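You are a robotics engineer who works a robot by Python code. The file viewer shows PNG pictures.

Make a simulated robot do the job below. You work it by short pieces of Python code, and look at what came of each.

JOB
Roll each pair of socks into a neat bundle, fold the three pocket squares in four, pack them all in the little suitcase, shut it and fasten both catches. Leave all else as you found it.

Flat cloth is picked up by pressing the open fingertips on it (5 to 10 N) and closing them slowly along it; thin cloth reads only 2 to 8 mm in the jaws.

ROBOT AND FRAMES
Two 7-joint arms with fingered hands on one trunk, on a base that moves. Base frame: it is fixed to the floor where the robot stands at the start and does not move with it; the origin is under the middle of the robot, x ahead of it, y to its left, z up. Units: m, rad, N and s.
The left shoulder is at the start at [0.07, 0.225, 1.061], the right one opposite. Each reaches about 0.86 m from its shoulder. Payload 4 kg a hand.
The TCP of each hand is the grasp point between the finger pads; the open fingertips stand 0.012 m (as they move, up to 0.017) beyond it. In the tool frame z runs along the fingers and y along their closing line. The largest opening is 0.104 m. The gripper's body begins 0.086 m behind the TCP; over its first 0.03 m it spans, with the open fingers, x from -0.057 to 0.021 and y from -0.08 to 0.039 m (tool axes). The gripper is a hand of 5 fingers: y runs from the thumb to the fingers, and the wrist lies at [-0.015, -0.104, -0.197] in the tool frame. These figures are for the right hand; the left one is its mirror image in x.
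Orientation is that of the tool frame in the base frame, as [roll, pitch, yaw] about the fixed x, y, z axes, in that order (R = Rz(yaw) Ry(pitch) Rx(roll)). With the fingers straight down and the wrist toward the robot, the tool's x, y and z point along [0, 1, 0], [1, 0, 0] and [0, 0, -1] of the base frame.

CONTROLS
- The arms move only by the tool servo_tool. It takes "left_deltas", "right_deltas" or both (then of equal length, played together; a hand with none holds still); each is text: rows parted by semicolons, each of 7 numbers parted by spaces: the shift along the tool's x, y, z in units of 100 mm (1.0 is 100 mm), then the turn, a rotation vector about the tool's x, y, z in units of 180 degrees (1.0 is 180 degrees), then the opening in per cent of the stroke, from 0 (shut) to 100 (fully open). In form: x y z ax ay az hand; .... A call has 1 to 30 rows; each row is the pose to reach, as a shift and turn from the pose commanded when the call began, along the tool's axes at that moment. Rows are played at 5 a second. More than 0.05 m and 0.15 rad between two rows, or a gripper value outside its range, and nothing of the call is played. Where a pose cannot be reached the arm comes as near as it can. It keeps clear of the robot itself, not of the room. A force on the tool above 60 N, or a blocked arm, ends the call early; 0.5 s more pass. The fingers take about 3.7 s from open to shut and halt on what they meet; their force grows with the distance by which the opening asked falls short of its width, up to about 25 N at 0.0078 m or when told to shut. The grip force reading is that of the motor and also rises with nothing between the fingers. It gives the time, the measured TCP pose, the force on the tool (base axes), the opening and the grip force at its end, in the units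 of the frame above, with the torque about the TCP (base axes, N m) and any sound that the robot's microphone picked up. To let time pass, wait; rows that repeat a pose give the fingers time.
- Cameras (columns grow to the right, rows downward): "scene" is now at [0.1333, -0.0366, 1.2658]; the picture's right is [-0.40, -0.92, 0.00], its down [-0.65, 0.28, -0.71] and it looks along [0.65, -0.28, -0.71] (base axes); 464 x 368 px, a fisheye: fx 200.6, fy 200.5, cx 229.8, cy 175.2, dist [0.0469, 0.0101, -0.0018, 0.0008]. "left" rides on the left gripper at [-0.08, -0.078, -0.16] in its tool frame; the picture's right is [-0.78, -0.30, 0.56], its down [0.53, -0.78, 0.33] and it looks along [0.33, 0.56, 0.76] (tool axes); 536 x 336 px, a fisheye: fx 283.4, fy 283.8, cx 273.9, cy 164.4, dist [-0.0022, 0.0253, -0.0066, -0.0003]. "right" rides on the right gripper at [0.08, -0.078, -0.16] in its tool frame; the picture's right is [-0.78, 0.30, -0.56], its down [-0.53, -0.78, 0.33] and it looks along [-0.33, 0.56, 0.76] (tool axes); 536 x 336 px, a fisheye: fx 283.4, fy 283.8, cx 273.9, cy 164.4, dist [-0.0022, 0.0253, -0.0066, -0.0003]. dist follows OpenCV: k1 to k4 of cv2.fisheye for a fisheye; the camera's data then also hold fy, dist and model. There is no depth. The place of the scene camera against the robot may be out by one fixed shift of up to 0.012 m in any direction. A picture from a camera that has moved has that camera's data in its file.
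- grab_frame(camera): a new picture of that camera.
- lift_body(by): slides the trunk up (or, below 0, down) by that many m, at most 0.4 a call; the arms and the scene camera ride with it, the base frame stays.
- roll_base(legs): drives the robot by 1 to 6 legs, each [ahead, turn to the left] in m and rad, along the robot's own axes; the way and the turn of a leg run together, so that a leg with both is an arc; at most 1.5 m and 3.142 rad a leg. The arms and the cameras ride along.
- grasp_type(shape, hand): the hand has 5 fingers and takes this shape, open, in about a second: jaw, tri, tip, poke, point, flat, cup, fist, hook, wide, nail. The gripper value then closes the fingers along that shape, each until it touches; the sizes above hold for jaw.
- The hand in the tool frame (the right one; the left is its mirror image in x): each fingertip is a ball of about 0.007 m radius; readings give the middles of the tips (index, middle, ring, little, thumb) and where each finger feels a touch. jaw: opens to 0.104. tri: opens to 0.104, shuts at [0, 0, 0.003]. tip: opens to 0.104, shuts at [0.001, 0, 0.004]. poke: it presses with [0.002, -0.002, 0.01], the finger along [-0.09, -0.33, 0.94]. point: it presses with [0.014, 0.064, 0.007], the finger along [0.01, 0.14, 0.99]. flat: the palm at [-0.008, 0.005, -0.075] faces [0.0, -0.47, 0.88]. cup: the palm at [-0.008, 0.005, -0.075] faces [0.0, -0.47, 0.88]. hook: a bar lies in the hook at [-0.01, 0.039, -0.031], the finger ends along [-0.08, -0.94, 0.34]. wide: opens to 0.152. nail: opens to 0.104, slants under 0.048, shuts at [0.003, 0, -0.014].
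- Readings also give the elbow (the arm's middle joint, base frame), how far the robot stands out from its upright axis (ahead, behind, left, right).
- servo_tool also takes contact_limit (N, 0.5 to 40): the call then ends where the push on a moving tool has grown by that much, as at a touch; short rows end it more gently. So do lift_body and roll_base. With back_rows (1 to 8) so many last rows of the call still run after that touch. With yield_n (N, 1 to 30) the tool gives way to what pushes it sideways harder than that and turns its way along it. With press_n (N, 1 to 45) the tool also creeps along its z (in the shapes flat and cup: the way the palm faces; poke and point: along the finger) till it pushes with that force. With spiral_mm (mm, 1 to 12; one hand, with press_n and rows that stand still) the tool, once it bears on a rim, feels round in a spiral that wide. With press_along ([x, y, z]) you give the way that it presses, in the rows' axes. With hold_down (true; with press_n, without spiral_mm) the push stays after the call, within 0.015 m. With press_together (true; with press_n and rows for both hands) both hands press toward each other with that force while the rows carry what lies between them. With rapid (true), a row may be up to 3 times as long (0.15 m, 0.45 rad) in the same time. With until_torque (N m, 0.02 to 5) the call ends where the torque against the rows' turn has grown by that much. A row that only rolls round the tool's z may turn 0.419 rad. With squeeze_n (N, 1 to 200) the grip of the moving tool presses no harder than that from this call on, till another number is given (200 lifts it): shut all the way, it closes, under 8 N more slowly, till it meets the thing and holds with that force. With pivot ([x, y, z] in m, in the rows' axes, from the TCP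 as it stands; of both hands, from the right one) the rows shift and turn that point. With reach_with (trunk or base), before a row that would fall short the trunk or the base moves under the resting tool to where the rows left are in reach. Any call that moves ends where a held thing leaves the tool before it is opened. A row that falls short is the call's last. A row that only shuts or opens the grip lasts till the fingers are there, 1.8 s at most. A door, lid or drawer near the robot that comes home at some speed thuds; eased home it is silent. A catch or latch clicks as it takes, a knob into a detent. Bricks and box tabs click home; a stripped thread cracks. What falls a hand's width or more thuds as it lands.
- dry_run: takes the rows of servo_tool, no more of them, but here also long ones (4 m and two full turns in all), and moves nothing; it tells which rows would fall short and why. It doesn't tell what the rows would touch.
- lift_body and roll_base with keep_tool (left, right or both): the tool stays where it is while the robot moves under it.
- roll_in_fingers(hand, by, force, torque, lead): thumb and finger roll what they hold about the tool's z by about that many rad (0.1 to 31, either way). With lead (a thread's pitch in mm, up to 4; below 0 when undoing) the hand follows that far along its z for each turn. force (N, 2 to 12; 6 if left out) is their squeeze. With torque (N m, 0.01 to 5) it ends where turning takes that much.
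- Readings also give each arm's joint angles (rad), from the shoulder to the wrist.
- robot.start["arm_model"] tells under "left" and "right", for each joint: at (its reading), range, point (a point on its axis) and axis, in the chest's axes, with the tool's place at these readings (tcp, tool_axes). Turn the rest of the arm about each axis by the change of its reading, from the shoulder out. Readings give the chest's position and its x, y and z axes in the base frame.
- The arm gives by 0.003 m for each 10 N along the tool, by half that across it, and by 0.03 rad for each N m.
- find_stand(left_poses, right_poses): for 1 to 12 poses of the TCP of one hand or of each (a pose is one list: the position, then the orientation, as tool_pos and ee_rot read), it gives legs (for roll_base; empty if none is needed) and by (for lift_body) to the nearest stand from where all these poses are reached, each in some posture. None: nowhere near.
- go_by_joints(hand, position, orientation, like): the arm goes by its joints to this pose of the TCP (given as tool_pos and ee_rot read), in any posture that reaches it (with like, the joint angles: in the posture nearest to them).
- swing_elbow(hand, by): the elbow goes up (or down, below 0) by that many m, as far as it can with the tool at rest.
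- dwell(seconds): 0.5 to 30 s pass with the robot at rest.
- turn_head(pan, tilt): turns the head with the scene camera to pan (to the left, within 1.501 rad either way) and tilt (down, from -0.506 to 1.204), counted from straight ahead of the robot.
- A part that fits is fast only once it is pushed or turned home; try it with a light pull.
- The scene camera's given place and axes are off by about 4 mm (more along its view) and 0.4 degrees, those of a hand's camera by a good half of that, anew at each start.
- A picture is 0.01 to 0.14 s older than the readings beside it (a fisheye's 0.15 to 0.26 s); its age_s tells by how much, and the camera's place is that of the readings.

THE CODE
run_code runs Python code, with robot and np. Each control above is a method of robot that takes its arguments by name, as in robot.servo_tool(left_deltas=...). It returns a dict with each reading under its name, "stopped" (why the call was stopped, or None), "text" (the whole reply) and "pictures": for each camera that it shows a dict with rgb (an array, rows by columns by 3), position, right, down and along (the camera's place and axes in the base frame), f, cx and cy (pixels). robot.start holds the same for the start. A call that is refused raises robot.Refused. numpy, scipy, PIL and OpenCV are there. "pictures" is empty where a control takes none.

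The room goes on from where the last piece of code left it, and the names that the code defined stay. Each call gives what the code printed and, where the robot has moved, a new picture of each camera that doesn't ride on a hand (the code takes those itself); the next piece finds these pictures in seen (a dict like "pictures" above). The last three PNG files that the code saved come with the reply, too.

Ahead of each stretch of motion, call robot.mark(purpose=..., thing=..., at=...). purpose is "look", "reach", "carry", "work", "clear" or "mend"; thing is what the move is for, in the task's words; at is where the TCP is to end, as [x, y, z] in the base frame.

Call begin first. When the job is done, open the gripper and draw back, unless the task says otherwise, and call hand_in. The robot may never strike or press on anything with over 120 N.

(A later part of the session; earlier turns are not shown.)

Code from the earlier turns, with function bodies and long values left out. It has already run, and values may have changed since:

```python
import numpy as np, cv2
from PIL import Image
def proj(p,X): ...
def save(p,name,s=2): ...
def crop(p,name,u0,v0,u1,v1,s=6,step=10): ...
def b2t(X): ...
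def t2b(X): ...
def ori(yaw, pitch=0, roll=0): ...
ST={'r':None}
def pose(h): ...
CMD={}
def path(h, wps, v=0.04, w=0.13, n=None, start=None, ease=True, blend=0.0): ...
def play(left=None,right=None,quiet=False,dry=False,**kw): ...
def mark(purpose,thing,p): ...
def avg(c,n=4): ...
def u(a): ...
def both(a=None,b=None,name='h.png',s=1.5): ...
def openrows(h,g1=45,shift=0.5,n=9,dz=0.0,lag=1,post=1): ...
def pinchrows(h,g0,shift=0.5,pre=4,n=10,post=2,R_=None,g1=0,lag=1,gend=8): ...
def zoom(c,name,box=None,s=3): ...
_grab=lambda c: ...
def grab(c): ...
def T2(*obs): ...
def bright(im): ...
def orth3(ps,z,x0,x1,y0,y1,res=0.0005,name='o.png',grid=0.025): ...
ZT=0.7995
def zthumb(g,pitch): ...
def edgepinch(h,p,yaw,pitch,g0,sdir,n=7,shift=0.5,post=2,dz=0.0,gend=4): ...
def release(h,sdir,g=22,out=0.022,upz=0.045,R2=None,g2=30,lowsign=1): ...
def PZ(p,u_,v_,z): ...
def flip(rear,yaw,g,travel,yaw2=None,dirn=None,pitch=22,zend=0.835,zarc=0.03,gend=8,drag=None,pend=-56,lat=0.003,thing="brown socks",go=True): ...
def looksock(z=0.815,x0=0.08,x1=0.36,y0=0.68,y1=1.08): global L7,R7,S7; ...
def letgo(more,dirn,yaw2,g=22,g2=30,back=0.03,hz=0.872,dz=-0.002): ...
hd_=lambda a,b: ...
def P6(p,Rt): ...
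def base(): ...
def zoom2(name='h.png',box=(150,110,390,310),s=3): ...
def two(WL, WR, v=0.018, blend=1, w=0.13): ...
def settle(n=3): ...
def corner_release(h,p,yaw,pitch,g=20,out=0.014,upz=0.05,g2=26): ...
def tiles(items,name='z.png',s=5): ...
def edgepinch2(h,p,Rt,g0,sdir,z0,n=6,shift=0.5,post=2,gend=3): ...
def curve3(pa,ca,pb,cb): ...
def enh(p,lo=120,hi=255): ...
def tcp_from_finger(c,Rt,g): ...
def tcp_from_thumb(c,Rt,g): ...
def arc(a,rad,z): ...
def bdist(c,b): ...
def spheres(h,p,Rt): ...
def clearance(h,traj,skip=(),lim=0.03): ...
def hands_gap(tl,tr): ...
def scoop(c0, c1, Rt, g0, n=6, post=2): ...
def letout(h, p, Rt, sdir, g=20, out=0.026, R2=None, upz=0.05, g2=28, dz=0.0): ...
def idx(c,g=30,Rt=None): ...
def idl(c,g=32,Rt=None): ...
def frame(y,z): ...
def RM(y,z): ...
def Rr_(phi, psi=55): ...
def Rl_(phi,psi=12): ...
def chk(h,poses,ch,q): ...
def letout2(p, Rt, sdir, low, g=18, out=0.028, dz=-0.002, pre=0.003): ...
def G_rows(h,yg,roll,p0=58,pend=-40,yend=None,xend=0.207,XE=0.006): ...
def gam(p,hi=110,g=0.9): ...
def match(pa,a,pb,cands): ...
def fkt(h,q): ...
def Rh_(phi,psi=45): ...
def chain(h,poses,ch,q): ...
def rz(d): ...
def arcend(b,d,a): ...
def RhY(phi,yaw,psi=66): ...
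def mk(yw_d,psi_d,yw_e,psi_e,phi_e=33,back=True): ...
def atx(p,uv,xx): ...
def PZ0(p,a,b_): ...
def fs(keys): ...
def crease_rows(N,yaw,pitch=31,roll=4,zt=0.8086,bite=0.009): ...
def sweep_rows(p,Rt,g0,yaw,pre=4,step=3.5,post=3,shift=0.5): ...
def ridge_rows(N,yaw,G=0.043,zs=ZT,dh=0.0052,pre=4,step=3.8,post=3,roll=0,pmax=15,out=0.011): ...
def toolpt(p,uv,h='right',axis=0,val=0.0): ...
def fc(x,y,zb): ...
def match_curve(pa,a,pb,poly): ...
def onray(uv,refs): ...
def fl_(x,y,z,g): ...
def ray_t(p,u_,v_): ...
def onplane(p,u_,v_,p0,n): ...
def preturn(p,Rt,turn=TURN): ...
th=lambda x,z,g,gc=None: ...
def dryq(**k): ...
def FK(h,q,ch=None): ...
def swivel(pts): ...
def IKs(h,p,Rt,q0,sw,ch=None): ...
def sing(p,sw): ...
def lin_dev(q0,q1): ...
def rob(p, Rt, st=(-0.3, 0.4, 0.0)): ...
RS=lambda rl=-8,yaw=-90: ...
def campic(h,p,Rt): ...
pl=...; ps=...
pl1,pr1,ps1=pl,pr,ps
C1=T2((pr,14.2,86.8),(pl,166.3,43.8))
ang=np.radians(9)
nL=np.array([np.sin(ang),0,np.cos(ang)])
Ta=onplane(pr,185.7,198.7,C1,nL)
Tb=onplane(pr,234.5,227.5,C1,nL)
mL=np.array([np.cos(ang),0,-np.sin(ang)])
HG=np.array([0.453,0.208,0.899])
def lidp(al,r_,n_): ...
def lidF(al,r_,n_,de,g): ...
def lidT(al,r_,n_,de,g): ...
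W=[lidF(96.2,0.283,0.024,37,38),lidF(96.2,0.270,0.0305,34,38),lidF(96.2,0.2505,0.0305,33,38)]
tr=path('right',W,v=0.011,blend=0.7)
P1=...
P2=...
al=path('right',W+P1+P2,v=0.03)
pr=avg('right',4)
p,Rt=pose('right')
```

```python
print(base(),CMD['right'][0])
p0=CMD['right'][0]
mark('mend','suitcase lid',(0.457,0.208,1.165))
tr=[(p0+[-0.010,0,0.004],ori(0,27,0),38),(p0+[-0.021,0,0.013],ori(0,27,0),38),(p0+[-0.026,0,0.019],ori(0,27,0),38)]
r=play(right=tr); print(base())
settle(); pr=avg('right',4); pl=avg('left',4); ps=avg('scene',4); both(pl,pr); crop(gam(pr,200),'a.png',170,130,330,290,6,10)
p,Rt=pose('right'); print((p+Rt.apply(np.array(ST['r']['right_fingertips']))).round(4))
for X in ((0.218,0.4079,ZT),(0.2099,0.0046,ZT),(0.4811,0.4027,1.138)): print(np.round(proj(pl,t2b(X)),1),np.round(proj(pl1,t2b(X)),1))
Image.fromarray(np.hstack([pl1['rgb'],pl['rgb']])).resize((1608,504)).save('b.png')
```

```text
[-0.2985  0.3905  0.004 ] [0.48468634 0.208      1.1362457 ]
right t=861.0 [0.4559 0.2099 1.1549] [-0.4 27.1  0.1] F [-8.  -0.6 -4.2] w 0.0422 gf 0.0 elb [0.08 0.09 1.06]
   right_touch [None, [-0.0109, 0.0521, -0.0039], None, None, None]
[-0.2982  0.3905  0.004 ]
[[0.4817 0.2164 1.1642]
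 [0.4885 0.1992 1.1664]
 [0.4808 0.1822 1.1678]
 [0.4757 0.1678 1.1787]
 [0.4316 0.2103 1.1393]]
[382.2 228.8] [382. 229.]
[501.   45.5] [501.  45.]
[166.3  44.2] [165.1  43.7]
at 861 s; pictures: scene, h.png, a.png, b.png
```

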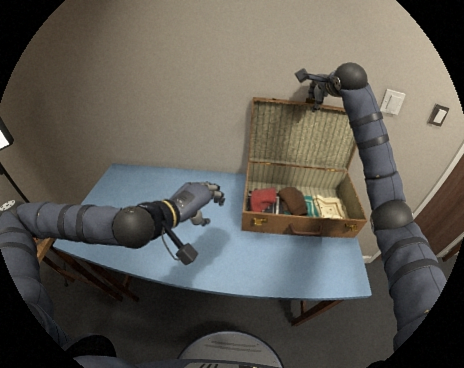

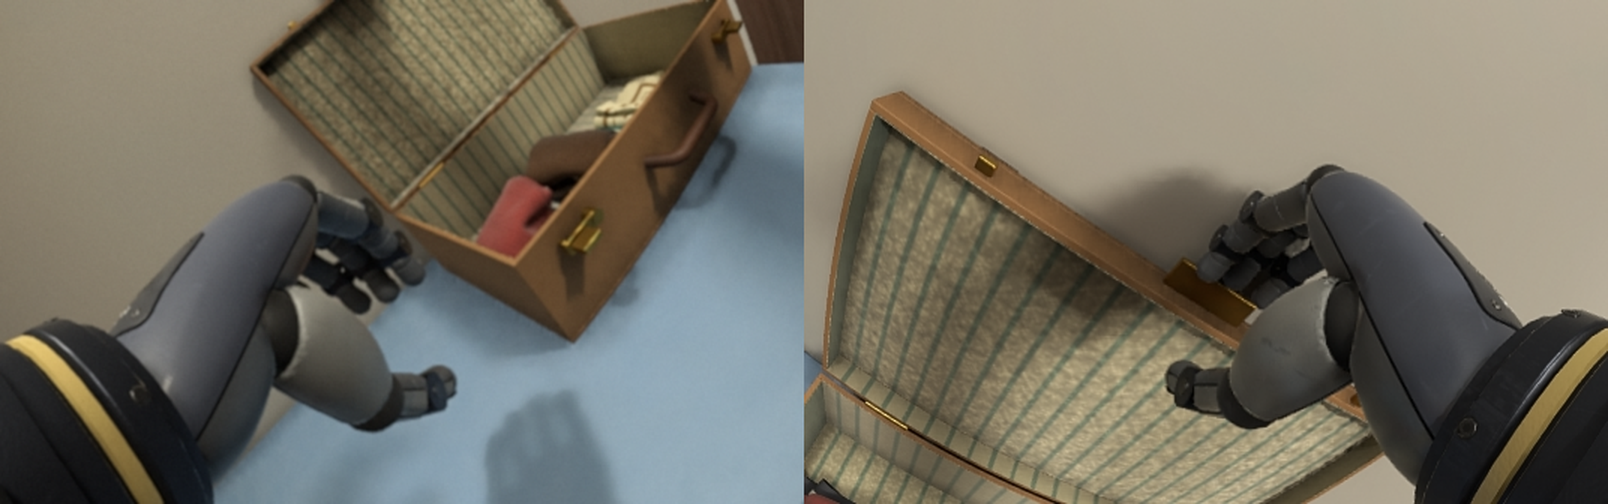

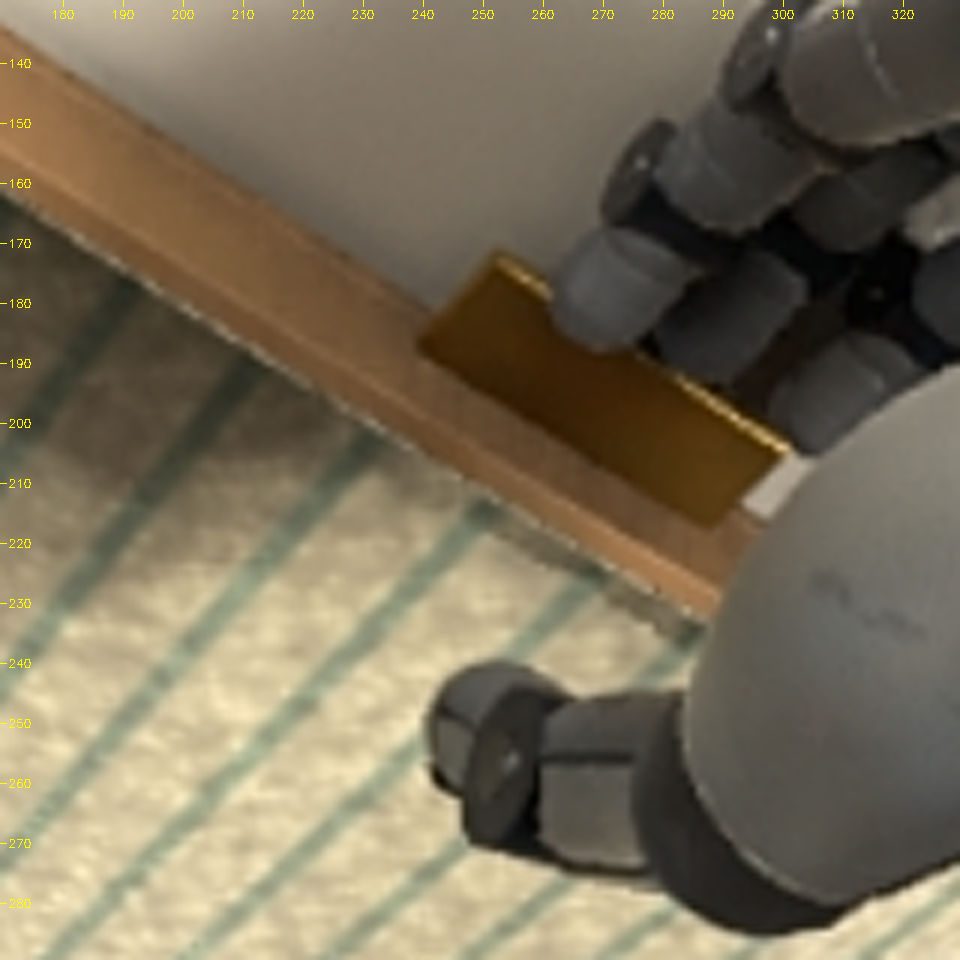

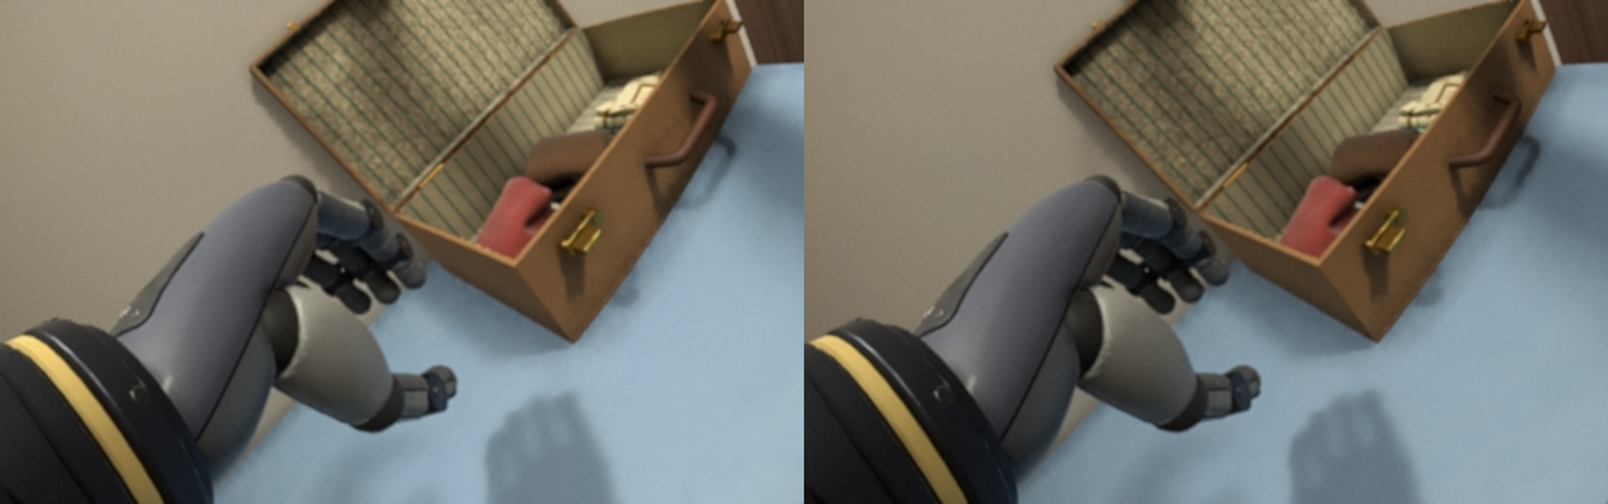

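```python
Ta=T2((pr1,185.7,198.7),(pr,238.8,186.8)); Tt=T2((pr1,195.5,184),(pr,251.7,172.2)); Tb=T2((pr1,234.5,227.5),(pr,288.3,217.5))
crop(gam(pr,220),'a.png',35,50,145,130,9,5); crop(gam(ps,200),'c.png',240,60,380,130,9,10)
print(b2t(pr1['position']),b2t(pr['position']))
```

```text
[0.4949 0.2263 1.1366] [0.0001 0.0001]
[0.4955 0.2266 1.1539] [0.0005 0.0005]
[0.4871 0.1786 1.1414] [0.0004 0.0004]
[0.28889568 0.26099106 1.2634    ] [0.31517861 0.29078448 1.262     ]
at 861 s; pictures: a.png, c.png
```

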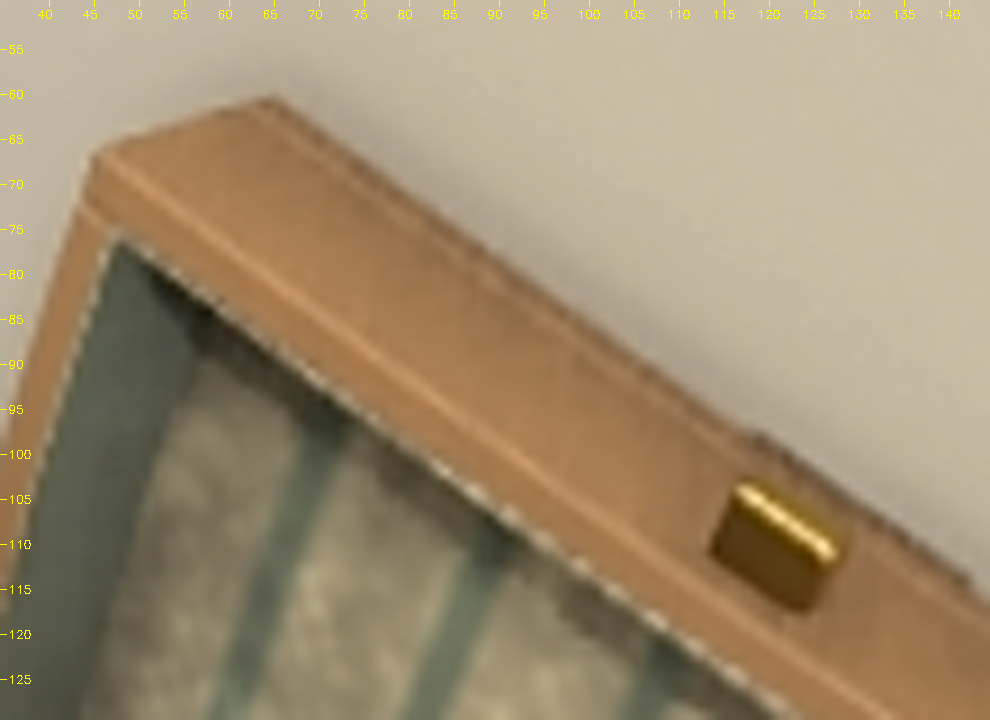

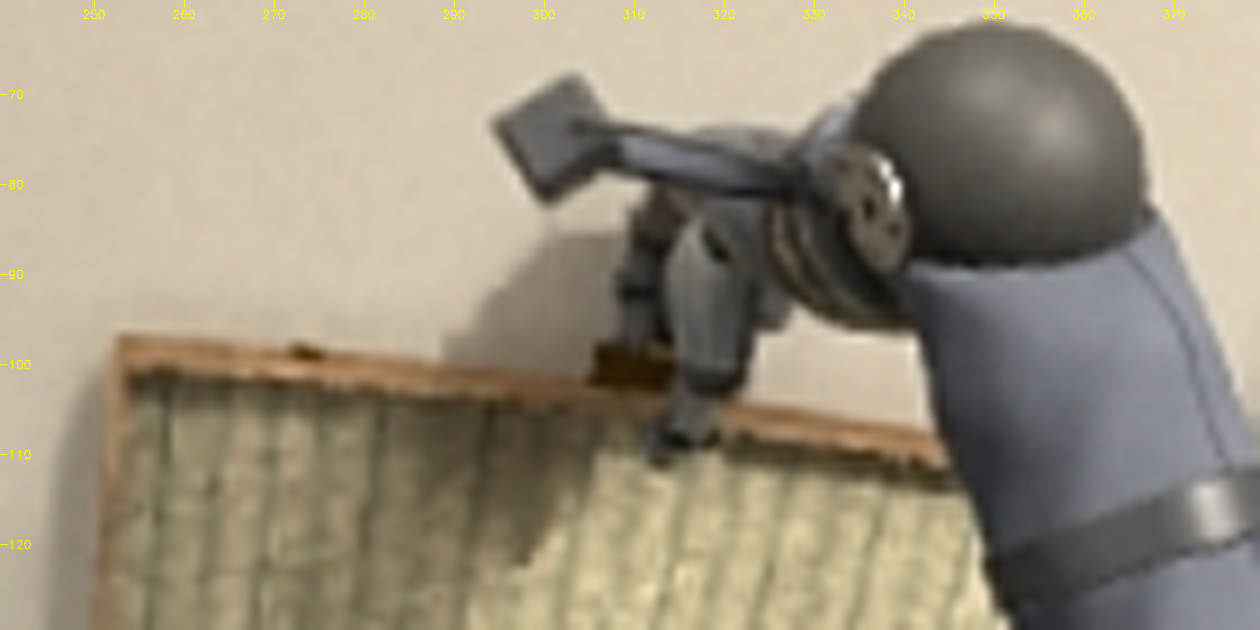

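```python
W=[lidF(96.2,0.266,-0.006,38,30),lidF(96.2,0.262,-0.002,46,20),lidF(96.2,0.256,0.004,50,13),lidF(96.2,0.251,0.0055,50,13),lidF(96.2,0.2475,0.0055,50,13),lidF(96.2,0.246,0.0055,50,13)]
tr=[(CMD['right'][0]+[-0.007,0,0],ori(0,28,0),36)]+W+[W[-1]]
print(dryq(right=tr))
mark('reach','suitcase lid',W[-1][0])
r=play(right=tr)
pr=avg('right',4); crop(gam(pr,200),'a.png',170,130,330,290,6,10)
p,Rt=pose('right')
def inlid(X,al):
    a=np.radians(al); d=np.array(X)-HG; return np.c_[d@np.array([-np.cos(a),0,np.sin(a)]),d@np.array([np.sin(a),0,np.cos(a)]),np.array(X)[...,1]].round(4)
print(inlid(p+Rt.apply(np.array(r['right_fingertips'])),96.2)); print(r.get('right_touch'),r.get('right_mean force'))
```

```text
every row is in reach
right t=863.1 [0.4685 0.2096 1.1404] [-0.2 44.3 -0.1] F [-4.8 -1.2  4.6] w 0.012 gf 0.0 elb [0.06 0.07 1.01]
   right_touch [[0.0056, 0.0177, 0.0099], [-0.0135, 0.0203, 0.0049], None, None, None]
[[ 0.2502  0.002   0.2155]
 [ 0.2493 -0.0012  0.1983]
 [ 0.2531 -0.0017  0.183 ]
 [ 0.2617 -0.0101  0.1659]
 [ 0.2277 -0.0176  0.2093]]
[[0.0056, 0.0177, 0.0099], [-0.0135, 0.0203, 0.0049], None, None, None] None
at 863 s; pictures: scene, a.png
```

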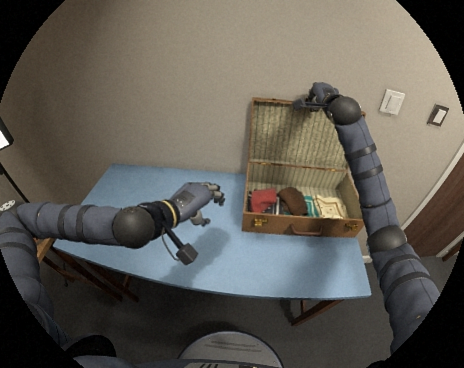

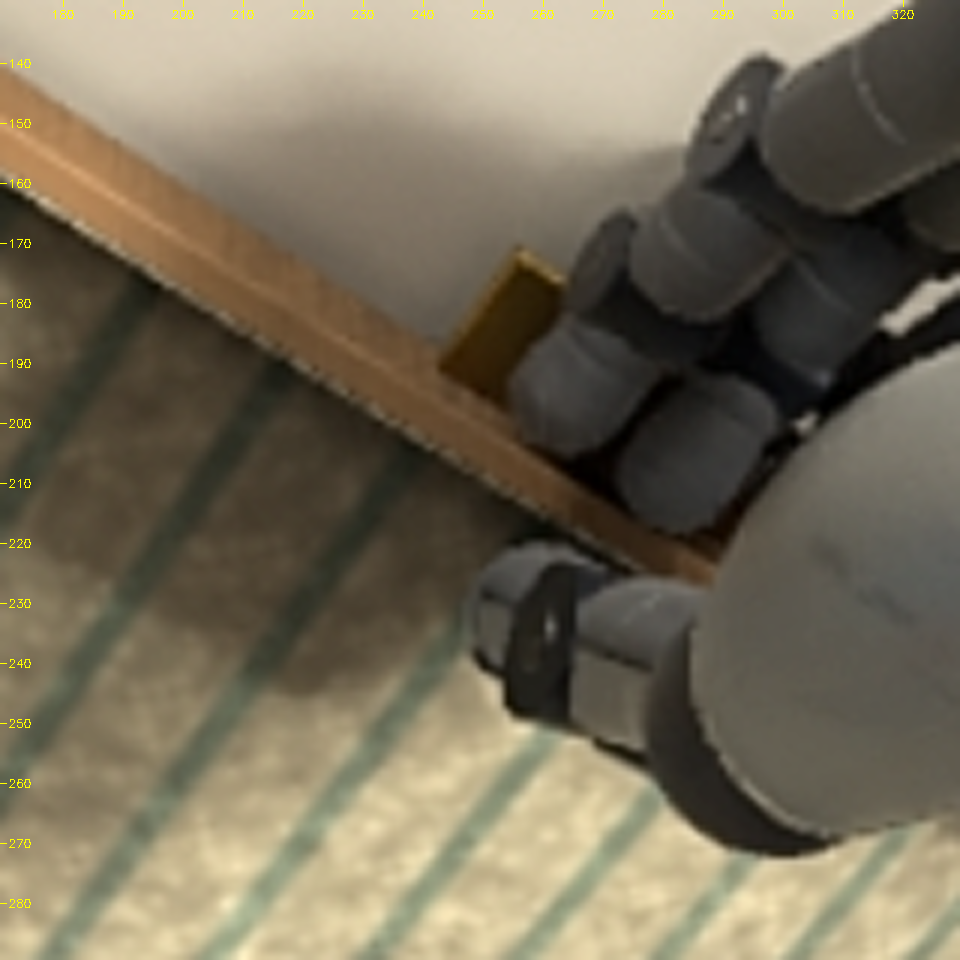

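```python
for nm,(a,b) in dict(base=(243,190.5),top=(255.5,171.8)).items(): print(nm,onplane(pr,a,b,(0.4875,0,0),np.array([1.,0,0])).round(4))
Tb_=onplane(pr,243,190.5,(0.4875,0,0),np.array([1.,0,0]))
n6=np.array([np.sin(np.radians(5)),0,np.cos(np.radians(5))])
print('rim corner',onplane(pr,200,168.3,Tb_,n6).round(4),'outer',onplane(pr,200,160,Tb_,n6).round(4))
save(gam(pr,220),'a.png')
T2((pr1,185.7,198.7),(pr,243,190.5)); T2((pr1,195.5,184),(pr,255.5,171.8))
```

```text
base [0.4875 0.2293 1.141 ]
top [0.4875 0.2304 1.1575]
rim corner [0.4746 0.2657 1.1421] outer [0.4955 0.2661 1.1403]
[0.4907 0.2276 1.1396] [0.0007 0.0007]
[0.4913 0.2282 1.1561] [0.001 0.001]
at 863 s; pictures: a.png
```

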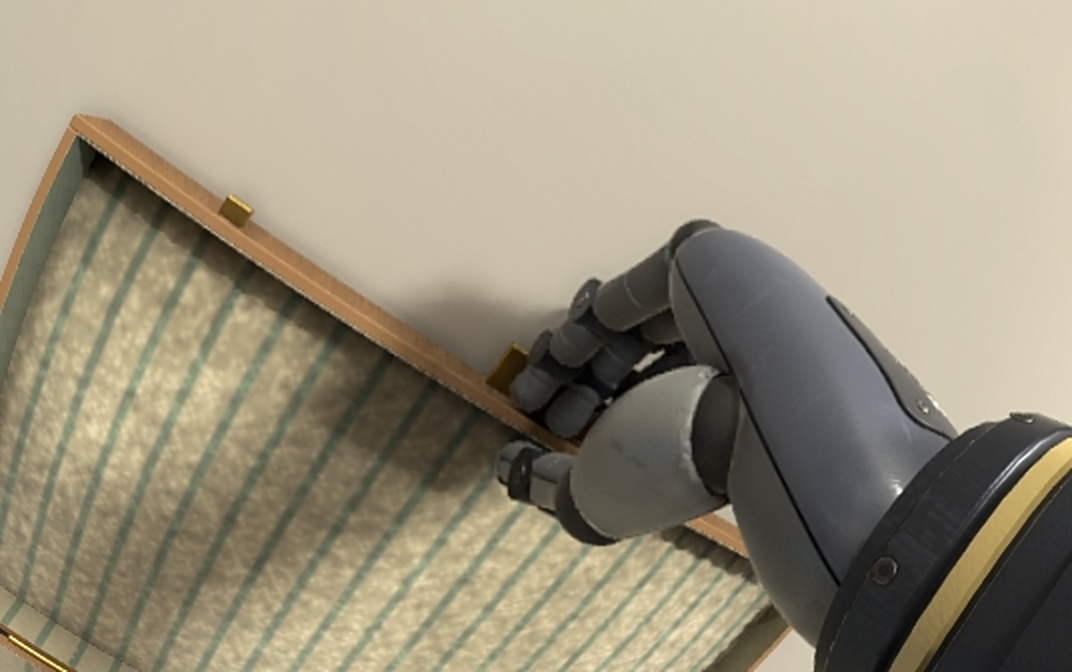

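```python
HG=np.array([0.453,0.208,0.902])
als=[94.7,94,92.3,90,87,84,81,78,75,72.5,71]
tr=[lidF(a,0.2428,0.0085 if i==0 else 0.0075,49.5,13) for i,a in enumerate(als)]
t=dryq(right=tr); print(t)
mark('work','suitcase lid',lidT(0,0.250,0.0065,-30,27)[0])
r=play(right=tr)
pr=avg('right',4); pl=avg('left',4); both(pl,pr); crop(gam(pr,200),'a.png',170,130,330,290,6,10)
p,Rt=pose('right'); print(inlid(p+Rt.apply(np.array(r['right_fingertips'])),71)); 
tt=[x for x in (r.get('right_touch') or []) if x]; print(r.get('right_touch')); 
if tt: print(inlid(p+Rt.apply(np.array(tt)),71))
```

```text
every row is in reach
right t=865.9 [0.3724 0.209  1.1231] [-0.2 68.6  0.2] F [ 3.5 -3.3  2.4] w 0.0123 gf 0.0 elb [-0.04  0.05  0.9 ]
[[ 0.2428  0.0076  0.2151]
 [ 0.2432  0.0079  0.1979]
 [ 0.2465  0.0049  0.1823]
 [ 0.2553 -0.0033  0.1653]
 [ 0.2215 -0.0114  0.2086]]
None
at 866 s; pictures: scene, h.png, a.png
```

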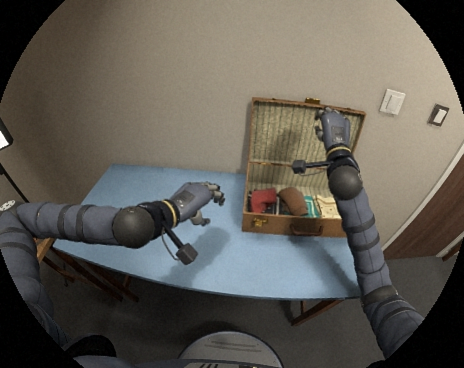

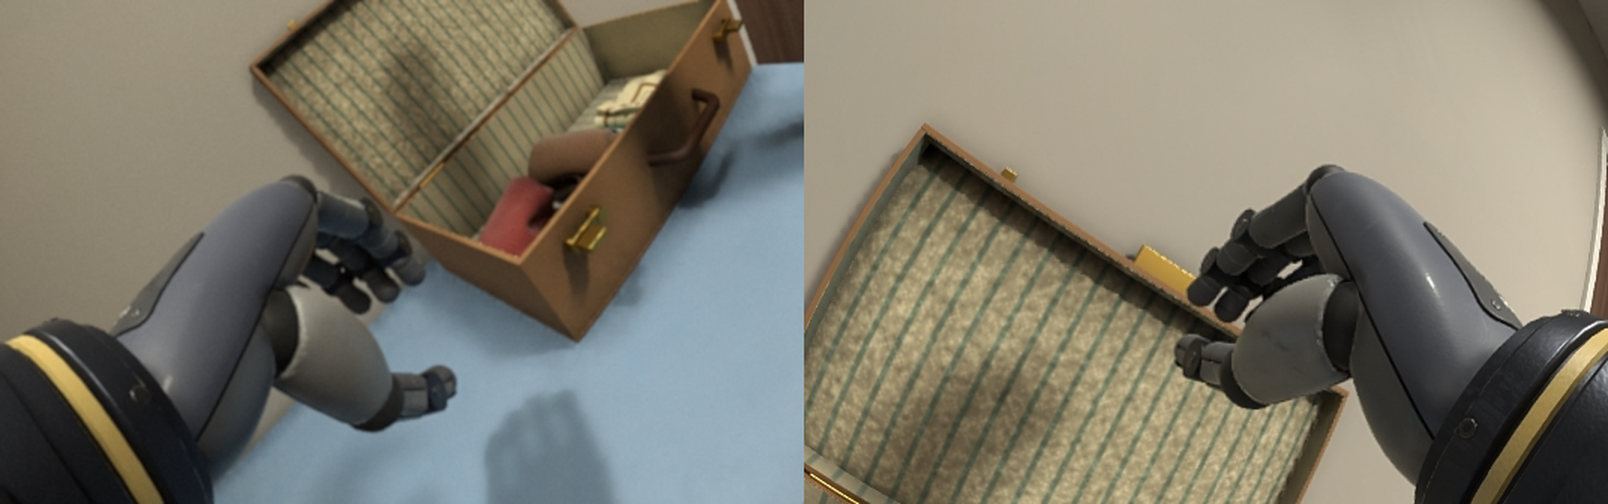

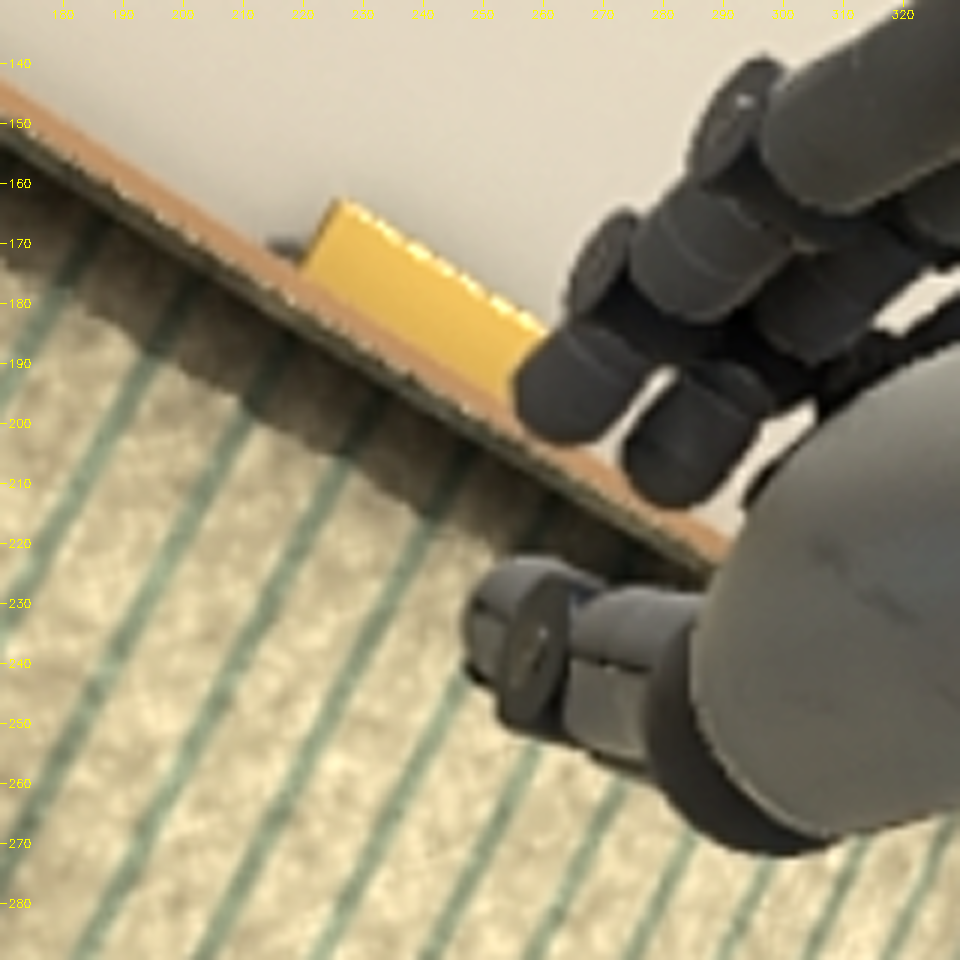

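```python
print(r['text'][-600:])
pl=avg('left',5)
def side(a,b,box,s,name):
    ims=[Image.fromarray(gam(x,210)['rgb']).crop(box).resize(((box[2]-box[0])*s,(box[3]-box[1])*s),Image.LANCZOS) for x in (a,b)]
    W_=Image.new('RGB',(ims[0].width*2,ims[0].height)); W_.paste(ims[0],(0,0)); W_.paste(ims[1],(ims[0].width,0)); W_.save(name)
A=gam(pl1,210)['rgb'].astype(float).mean(2); B=gam(pl,210)['rgb'].astype(float).mean(2)
Image.fromarray(np.dstack([A,B,B]).astype(np.uint8)).crop((150,0,536,250)).resize((1544,1000),Image.LANCZOS).save('a.png')
print(b2t(pl1['position']),b2t(pl['position']))
```

```text
2, 0.0134, 0.0042], [-0.011, 0.0139, 0.0041], [-0.0266, 0.0145, -0.0003], [-0.0437, 0.0159, -0.0122], [-0.0004, -0.0152, 0.0035]]
right_joint angles: [0.6, 0.391, -0.405, 1.988, -0.387, -0.768, 0.78]
right_elbow: [0.279, -0.112, 0.901]
right joints allow a turn about the tool's z of: [0.873, -1.396]
trunk travel left (down, up): [-0.64, 0.3]
robot x, y, heading: [0.1559, 0.2998, -0.353]
stands out: [0.69, 0.27, 0.56, 0.42]
chest position: [0.1554, 0.2995, 1.145]
chest axes: [[0.9381, -0.3463, -0.0003], [0.3463, 0.9381, -0.0001], [0.0003, 0.0, 1.0]]
head pan, tilt: [0.12, 0.719]
stops so far: 2
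[-0.00463986  0.48289759  1.0647    ] [-0.00431007  0.48344644  1.0651    ]
at 866 s; pictures: a.png
```

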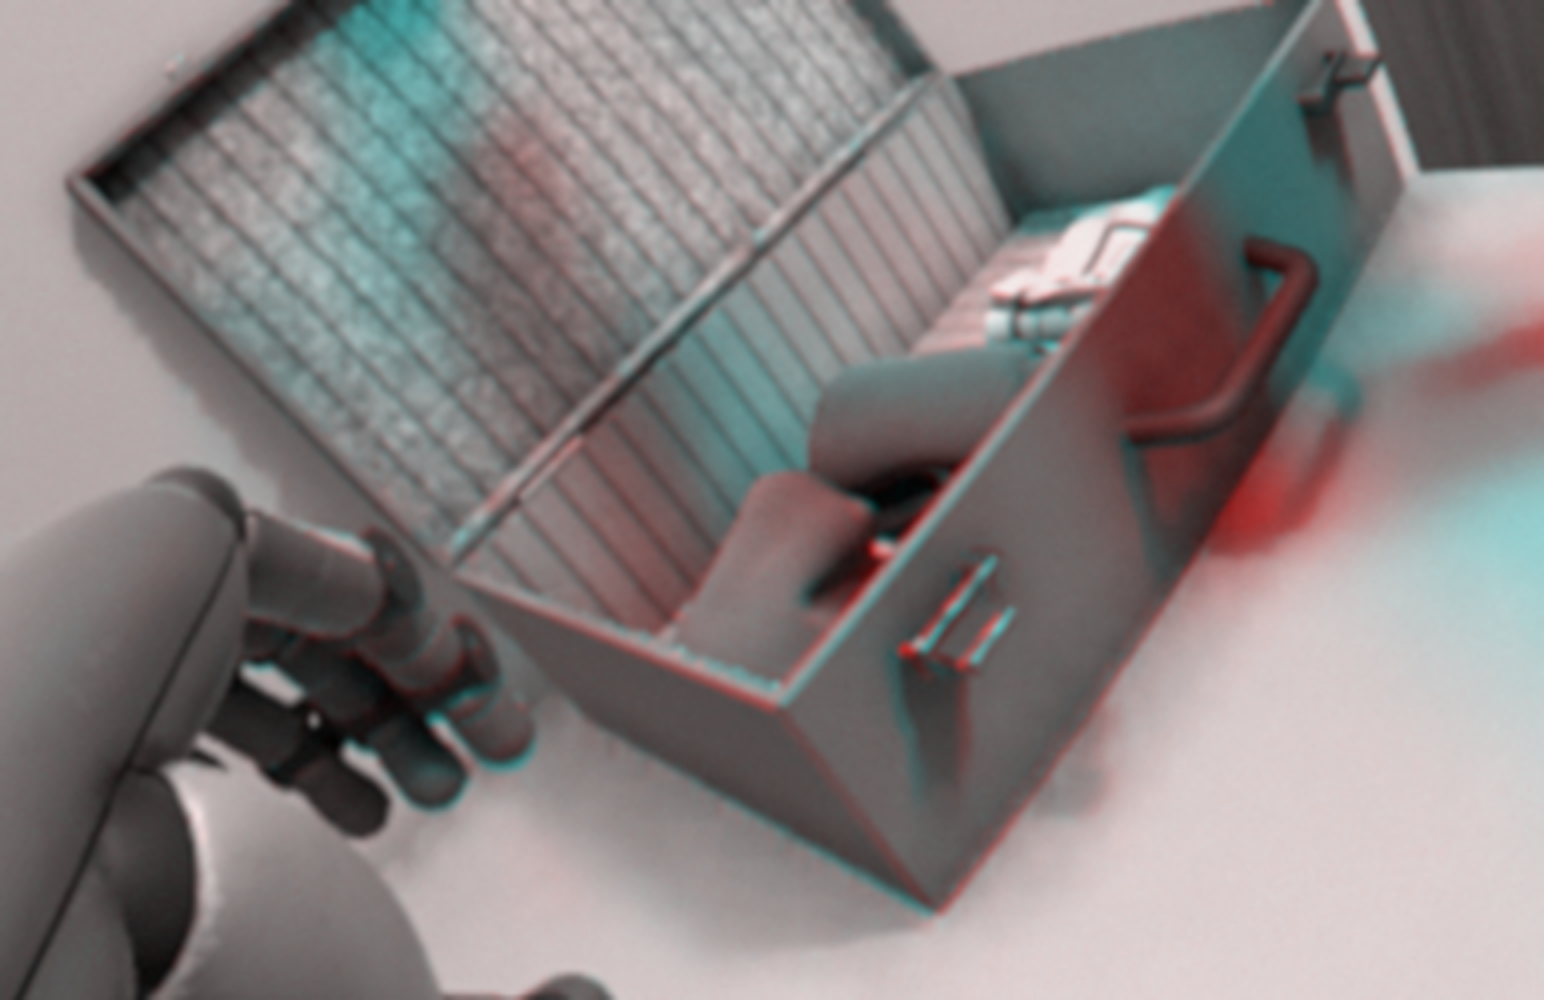

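```python
print(r['text'][:1400]); print([k for k in r.keys()])
pr=avg('right',4); ps=avg('scene',4)
T2((pr1,185.7,198.7),(pr,219.7,174.3)); T2((pr1,195.5,184),(pr,225.5,162.8)); T2((pr1,14.2,86.8),(pr,80,82.5))
crop(gam(pr,220),'a.png',60,70,160,140,10,5); crop(gam(pr,220),'b.png',0,230,160,336,6,10)
```

```text
clock: 865.9
left_tool_pos: [0.6172, 0.2252, 0.9602]
left_ee_rot: [2.653, 0.003, 0.695]
left_contact_force: [1.3, -2.6, 1.0]
left_moment: [0.46, 0.1, 0.26]
left_grip_width: 0.0418
left_grip_force: 0.1
left_shape: jaw
left_fingertips: [[-0.0058, 0.0281, 0.0038], [0.0112, 0.0285, 0.0027], [0.027, 0.0292, -0.0003], [0.0425, 0.0307, -0.0115], [-0.0005, -0.0297, 0.0032]]
left_joint angles: [1.262, 1.044, -1.503, 2.482, 0.281, -0.981, 1.255]
left_elbow: [0.558, 0.684, 1.091]
right_tool_pos: [0.7218, -0.1035, 1.1231]
right_ee_rot: [1.944, -0.001, 1.215]
right_contact_force: [2.1, -4.3, 2.4]
right_moment: [0.12, 0.17, 0.61]
right_grip_width: 0.0123
right_grip_force: 0.0
right_shape: jaw
right_fingertips: [[0.0062, 0.0134, 0.0042], [-0.011, 0.0139, 0.0041], [-0.0266, 0.0145, -0.0003], [-0.0437, 0.0159, -0.0122], [-0.0004, -0.0152, 0.0035]]
right_joint angles: [0.6, 0.391, -0.405, 1.988, -0.387, -0.768, 0.78]
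right_elbow: [0.279, -0.112, 0.901]
right joints allow a turn about the tool's z of: [0.873, -1.396]
trunk travel left (down, up): [-0.64, 0.3]
robot x, y, heading: [0.1559, 0.2998, -0.353]
stands out: [0.69, 0.27, 0.56, 0.42]
chest position: [0.1554, 0.2995, 1.145]
chest axes: [[0.9381, -0.3463, -0.0003], [0.3463, 0.9381, -0.0001], [0.0003, 0.0, 1.0]]
head pan, tilt: [0.12, 0.719]
stops so far: 2
['stopped', 'text', 'clock', 'left_tool_pos', 'left_ee_rot', 'left_contact_force', 'left_moment', 'left_grip_width', 'left_grip_force', 'left_shape', 'left_fingertips', 'left_joint angles', 'left_elbow', 'right_tool_pos', 'right_ee_rot', 'right_contact_force', 'right_moment', 'right_grip_width', 'right_grip_force', 'right_shape', 'right_fingertips', 'right_joint angles', 'right_elbow', "right joints allow a turn about the tool's z of", 'trunk travel left (down, up)', 'robot x, y, heading', 'stands out', 'chest position', 'chest axes', 'head pan, tilt', 'stops so far', 'pictures']
[0.4839 0.2291 1.1434] [0.0009 0.0009]
[0.4879 0.2291 1.1576] [0.0011 0.0011]
[0.4799 0.4036 1.1403] [0.0004 0.0004]
at 866 s; pictures: a.png, b.png
```

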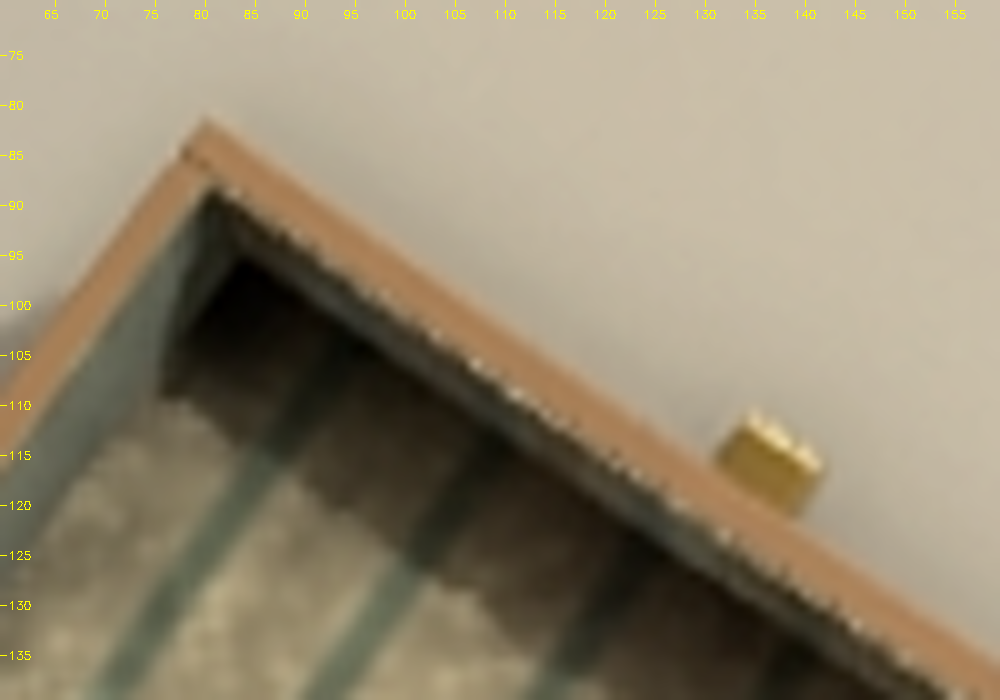

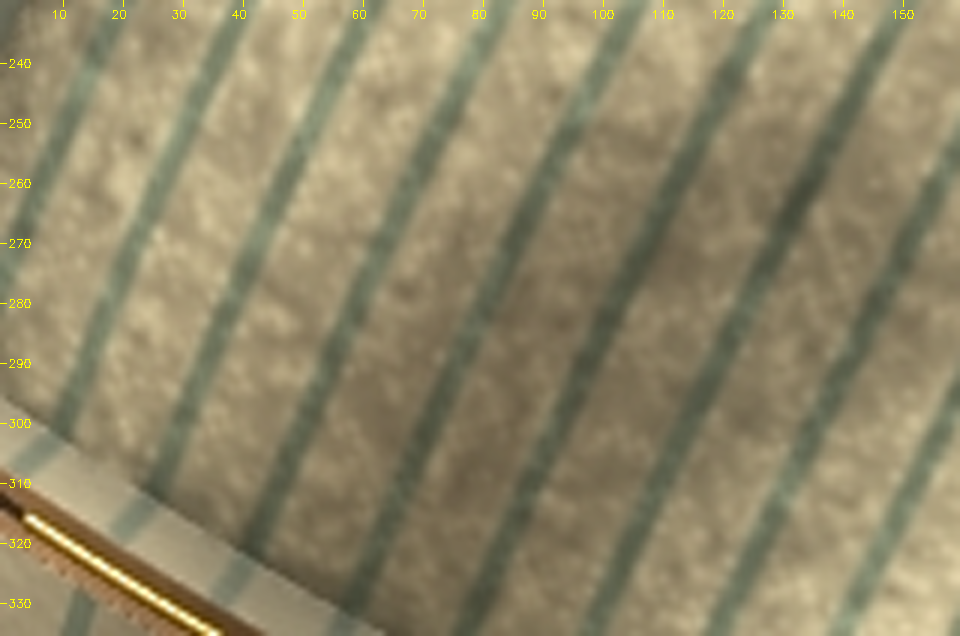

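```python
HL=np.array([0.455,0.365,0.902])
def lidL(al,r_,n_,pitch,g):
    a=np.radians(al); return (HL+r_*np.array([-np.cos(a),0,np.sin(a)])+n_*np.array([np.sin(a),0,np.cos(a)])-ori(0,pitch,0).apply([0,0,0.0035]),ori(0,pitch,0),g)
print(lidL(94.7,0.2365,0.010,78,0)[0])
WLl=[(np.array([0.28,0.45,1.05]),ori(-15,52,0),30),lidL(94.7,0.2365,-0.028,76,24)]
tl=path('left',WLl,v=0.032,blend=1.5)
WRl=[lidF(71,0.272,0.012,38,20),lidF(74,0.287,0.031,6,26)]
tr=path('right',WRl,n=len(tl),blend=1.5)
print(len(tl),dryq(left=tl,right=tr)); hands_gap(tl,tr); clearance('left',tl)
fut=path('left',WLl+[lidL(94.7,0.2365,0.010,78,20),lidL(84,0.2365,0.010,85,20),lidL(74,0.2365,0.010,92,20),lidL(74,0.2365,-0.03,86,20),(np.array([0.25,0.50,1.05]),ori(-20,60,0),30)],v=0.045)
print(len(fut),dryq(left=fut))
```

```text
[0.48092131 0.365      1.13761305]
13 every row is in reach
gap (np.float64(0.101), 'cam', 'tcp', 12)
left clear {}
18 every row is in reach
at 866 s; pictures: scene
```

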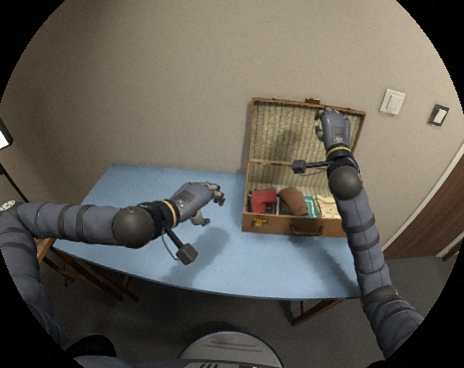

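```python
mark('mend','suitcase lid',lidL(94.7,0.2365,0.010,78,0)[0])
r=play(left=tl,right=tr)
settle(); pl=avg('left',4); pr=avg('right',4); both(pl,pr); crop(gam(pl,220),'a.png',220,130,420,290,5,10)
p,Rt=pose('left'); print((p+Rt.apply(np.array(r['left_fingertips']))).round(4))
```

```text
left t=869.0 [0.4426 0.3661 1.1412] [-0.6 75.9  0.5] F [2.3 0.6 0.3] w 0.0251 gf 0.1 elb [0.09 0.66 1.07]
right t=869.0 [0.3827 0.2087 1.1828] [ 0.2 22.2 -0.1] F [ 0.9 -1.6  0. ] w 0.0249 gf 0.0 elb [0.08 0.07 1.07]
[[0.4513 0.3598 1.1595]
 [0.4515 0.3774 1.1593]
 [0.4471 0.3925 1.16  ]
 [0.4362 0.41   1.1659]
 [0.4405 0.3655 1.1202]]
at 869 s; pictures: scene, h.png, a.png
```

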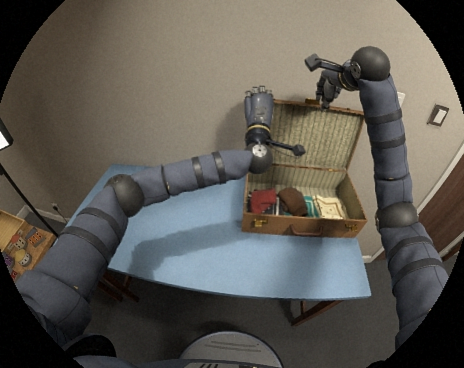

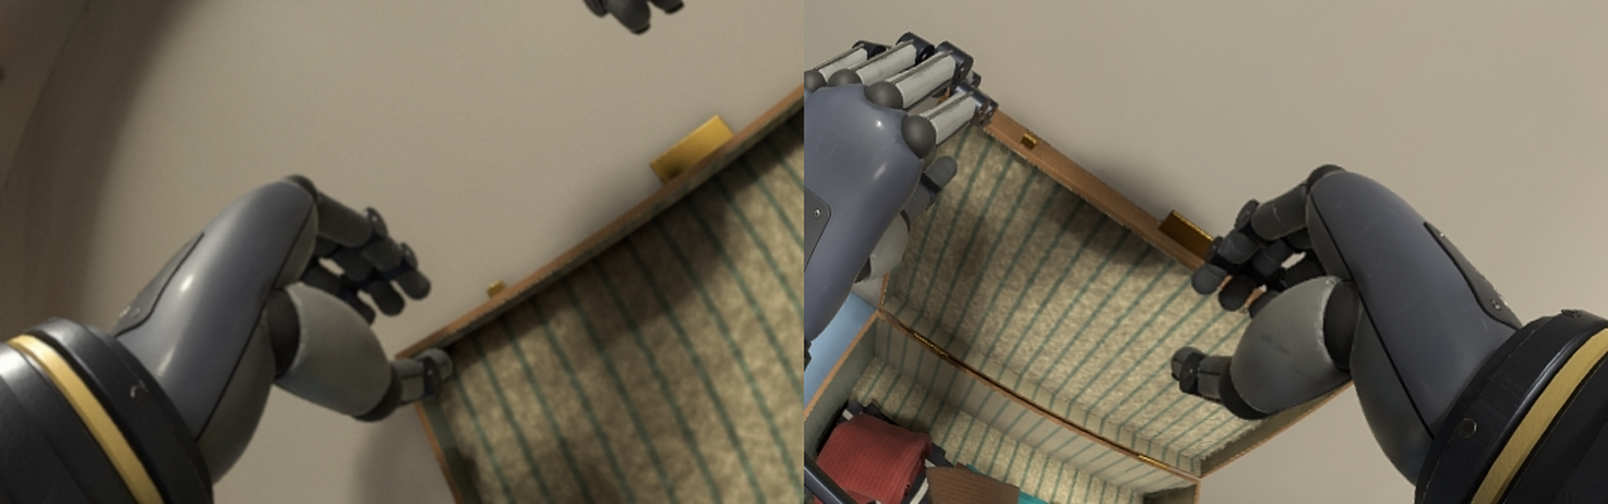

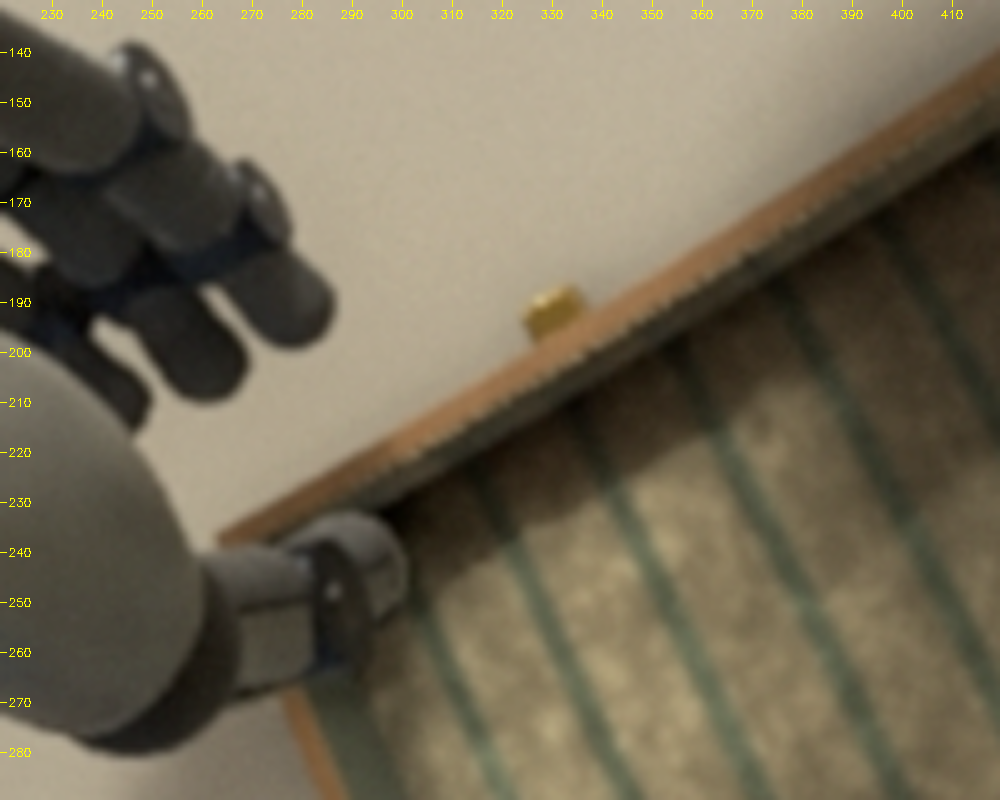

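```python
crop(gam(pl,220),'a.png',420,65,500,135,12,5); crop(gam(pr,220),'b.png',135,80,295,190,7,10)
T2((pl,433.5,110),(pr,246,140)); T2((pl,324.5,193),(pr,147.5,91.5))
```

```text
[0.4943 0.2295 1.1568] [0.0015 0.0015]
[0.4804 0.3382 1.1463] [0.0016 0.0016]
at 869 s; pictures: a.png, b.png
```

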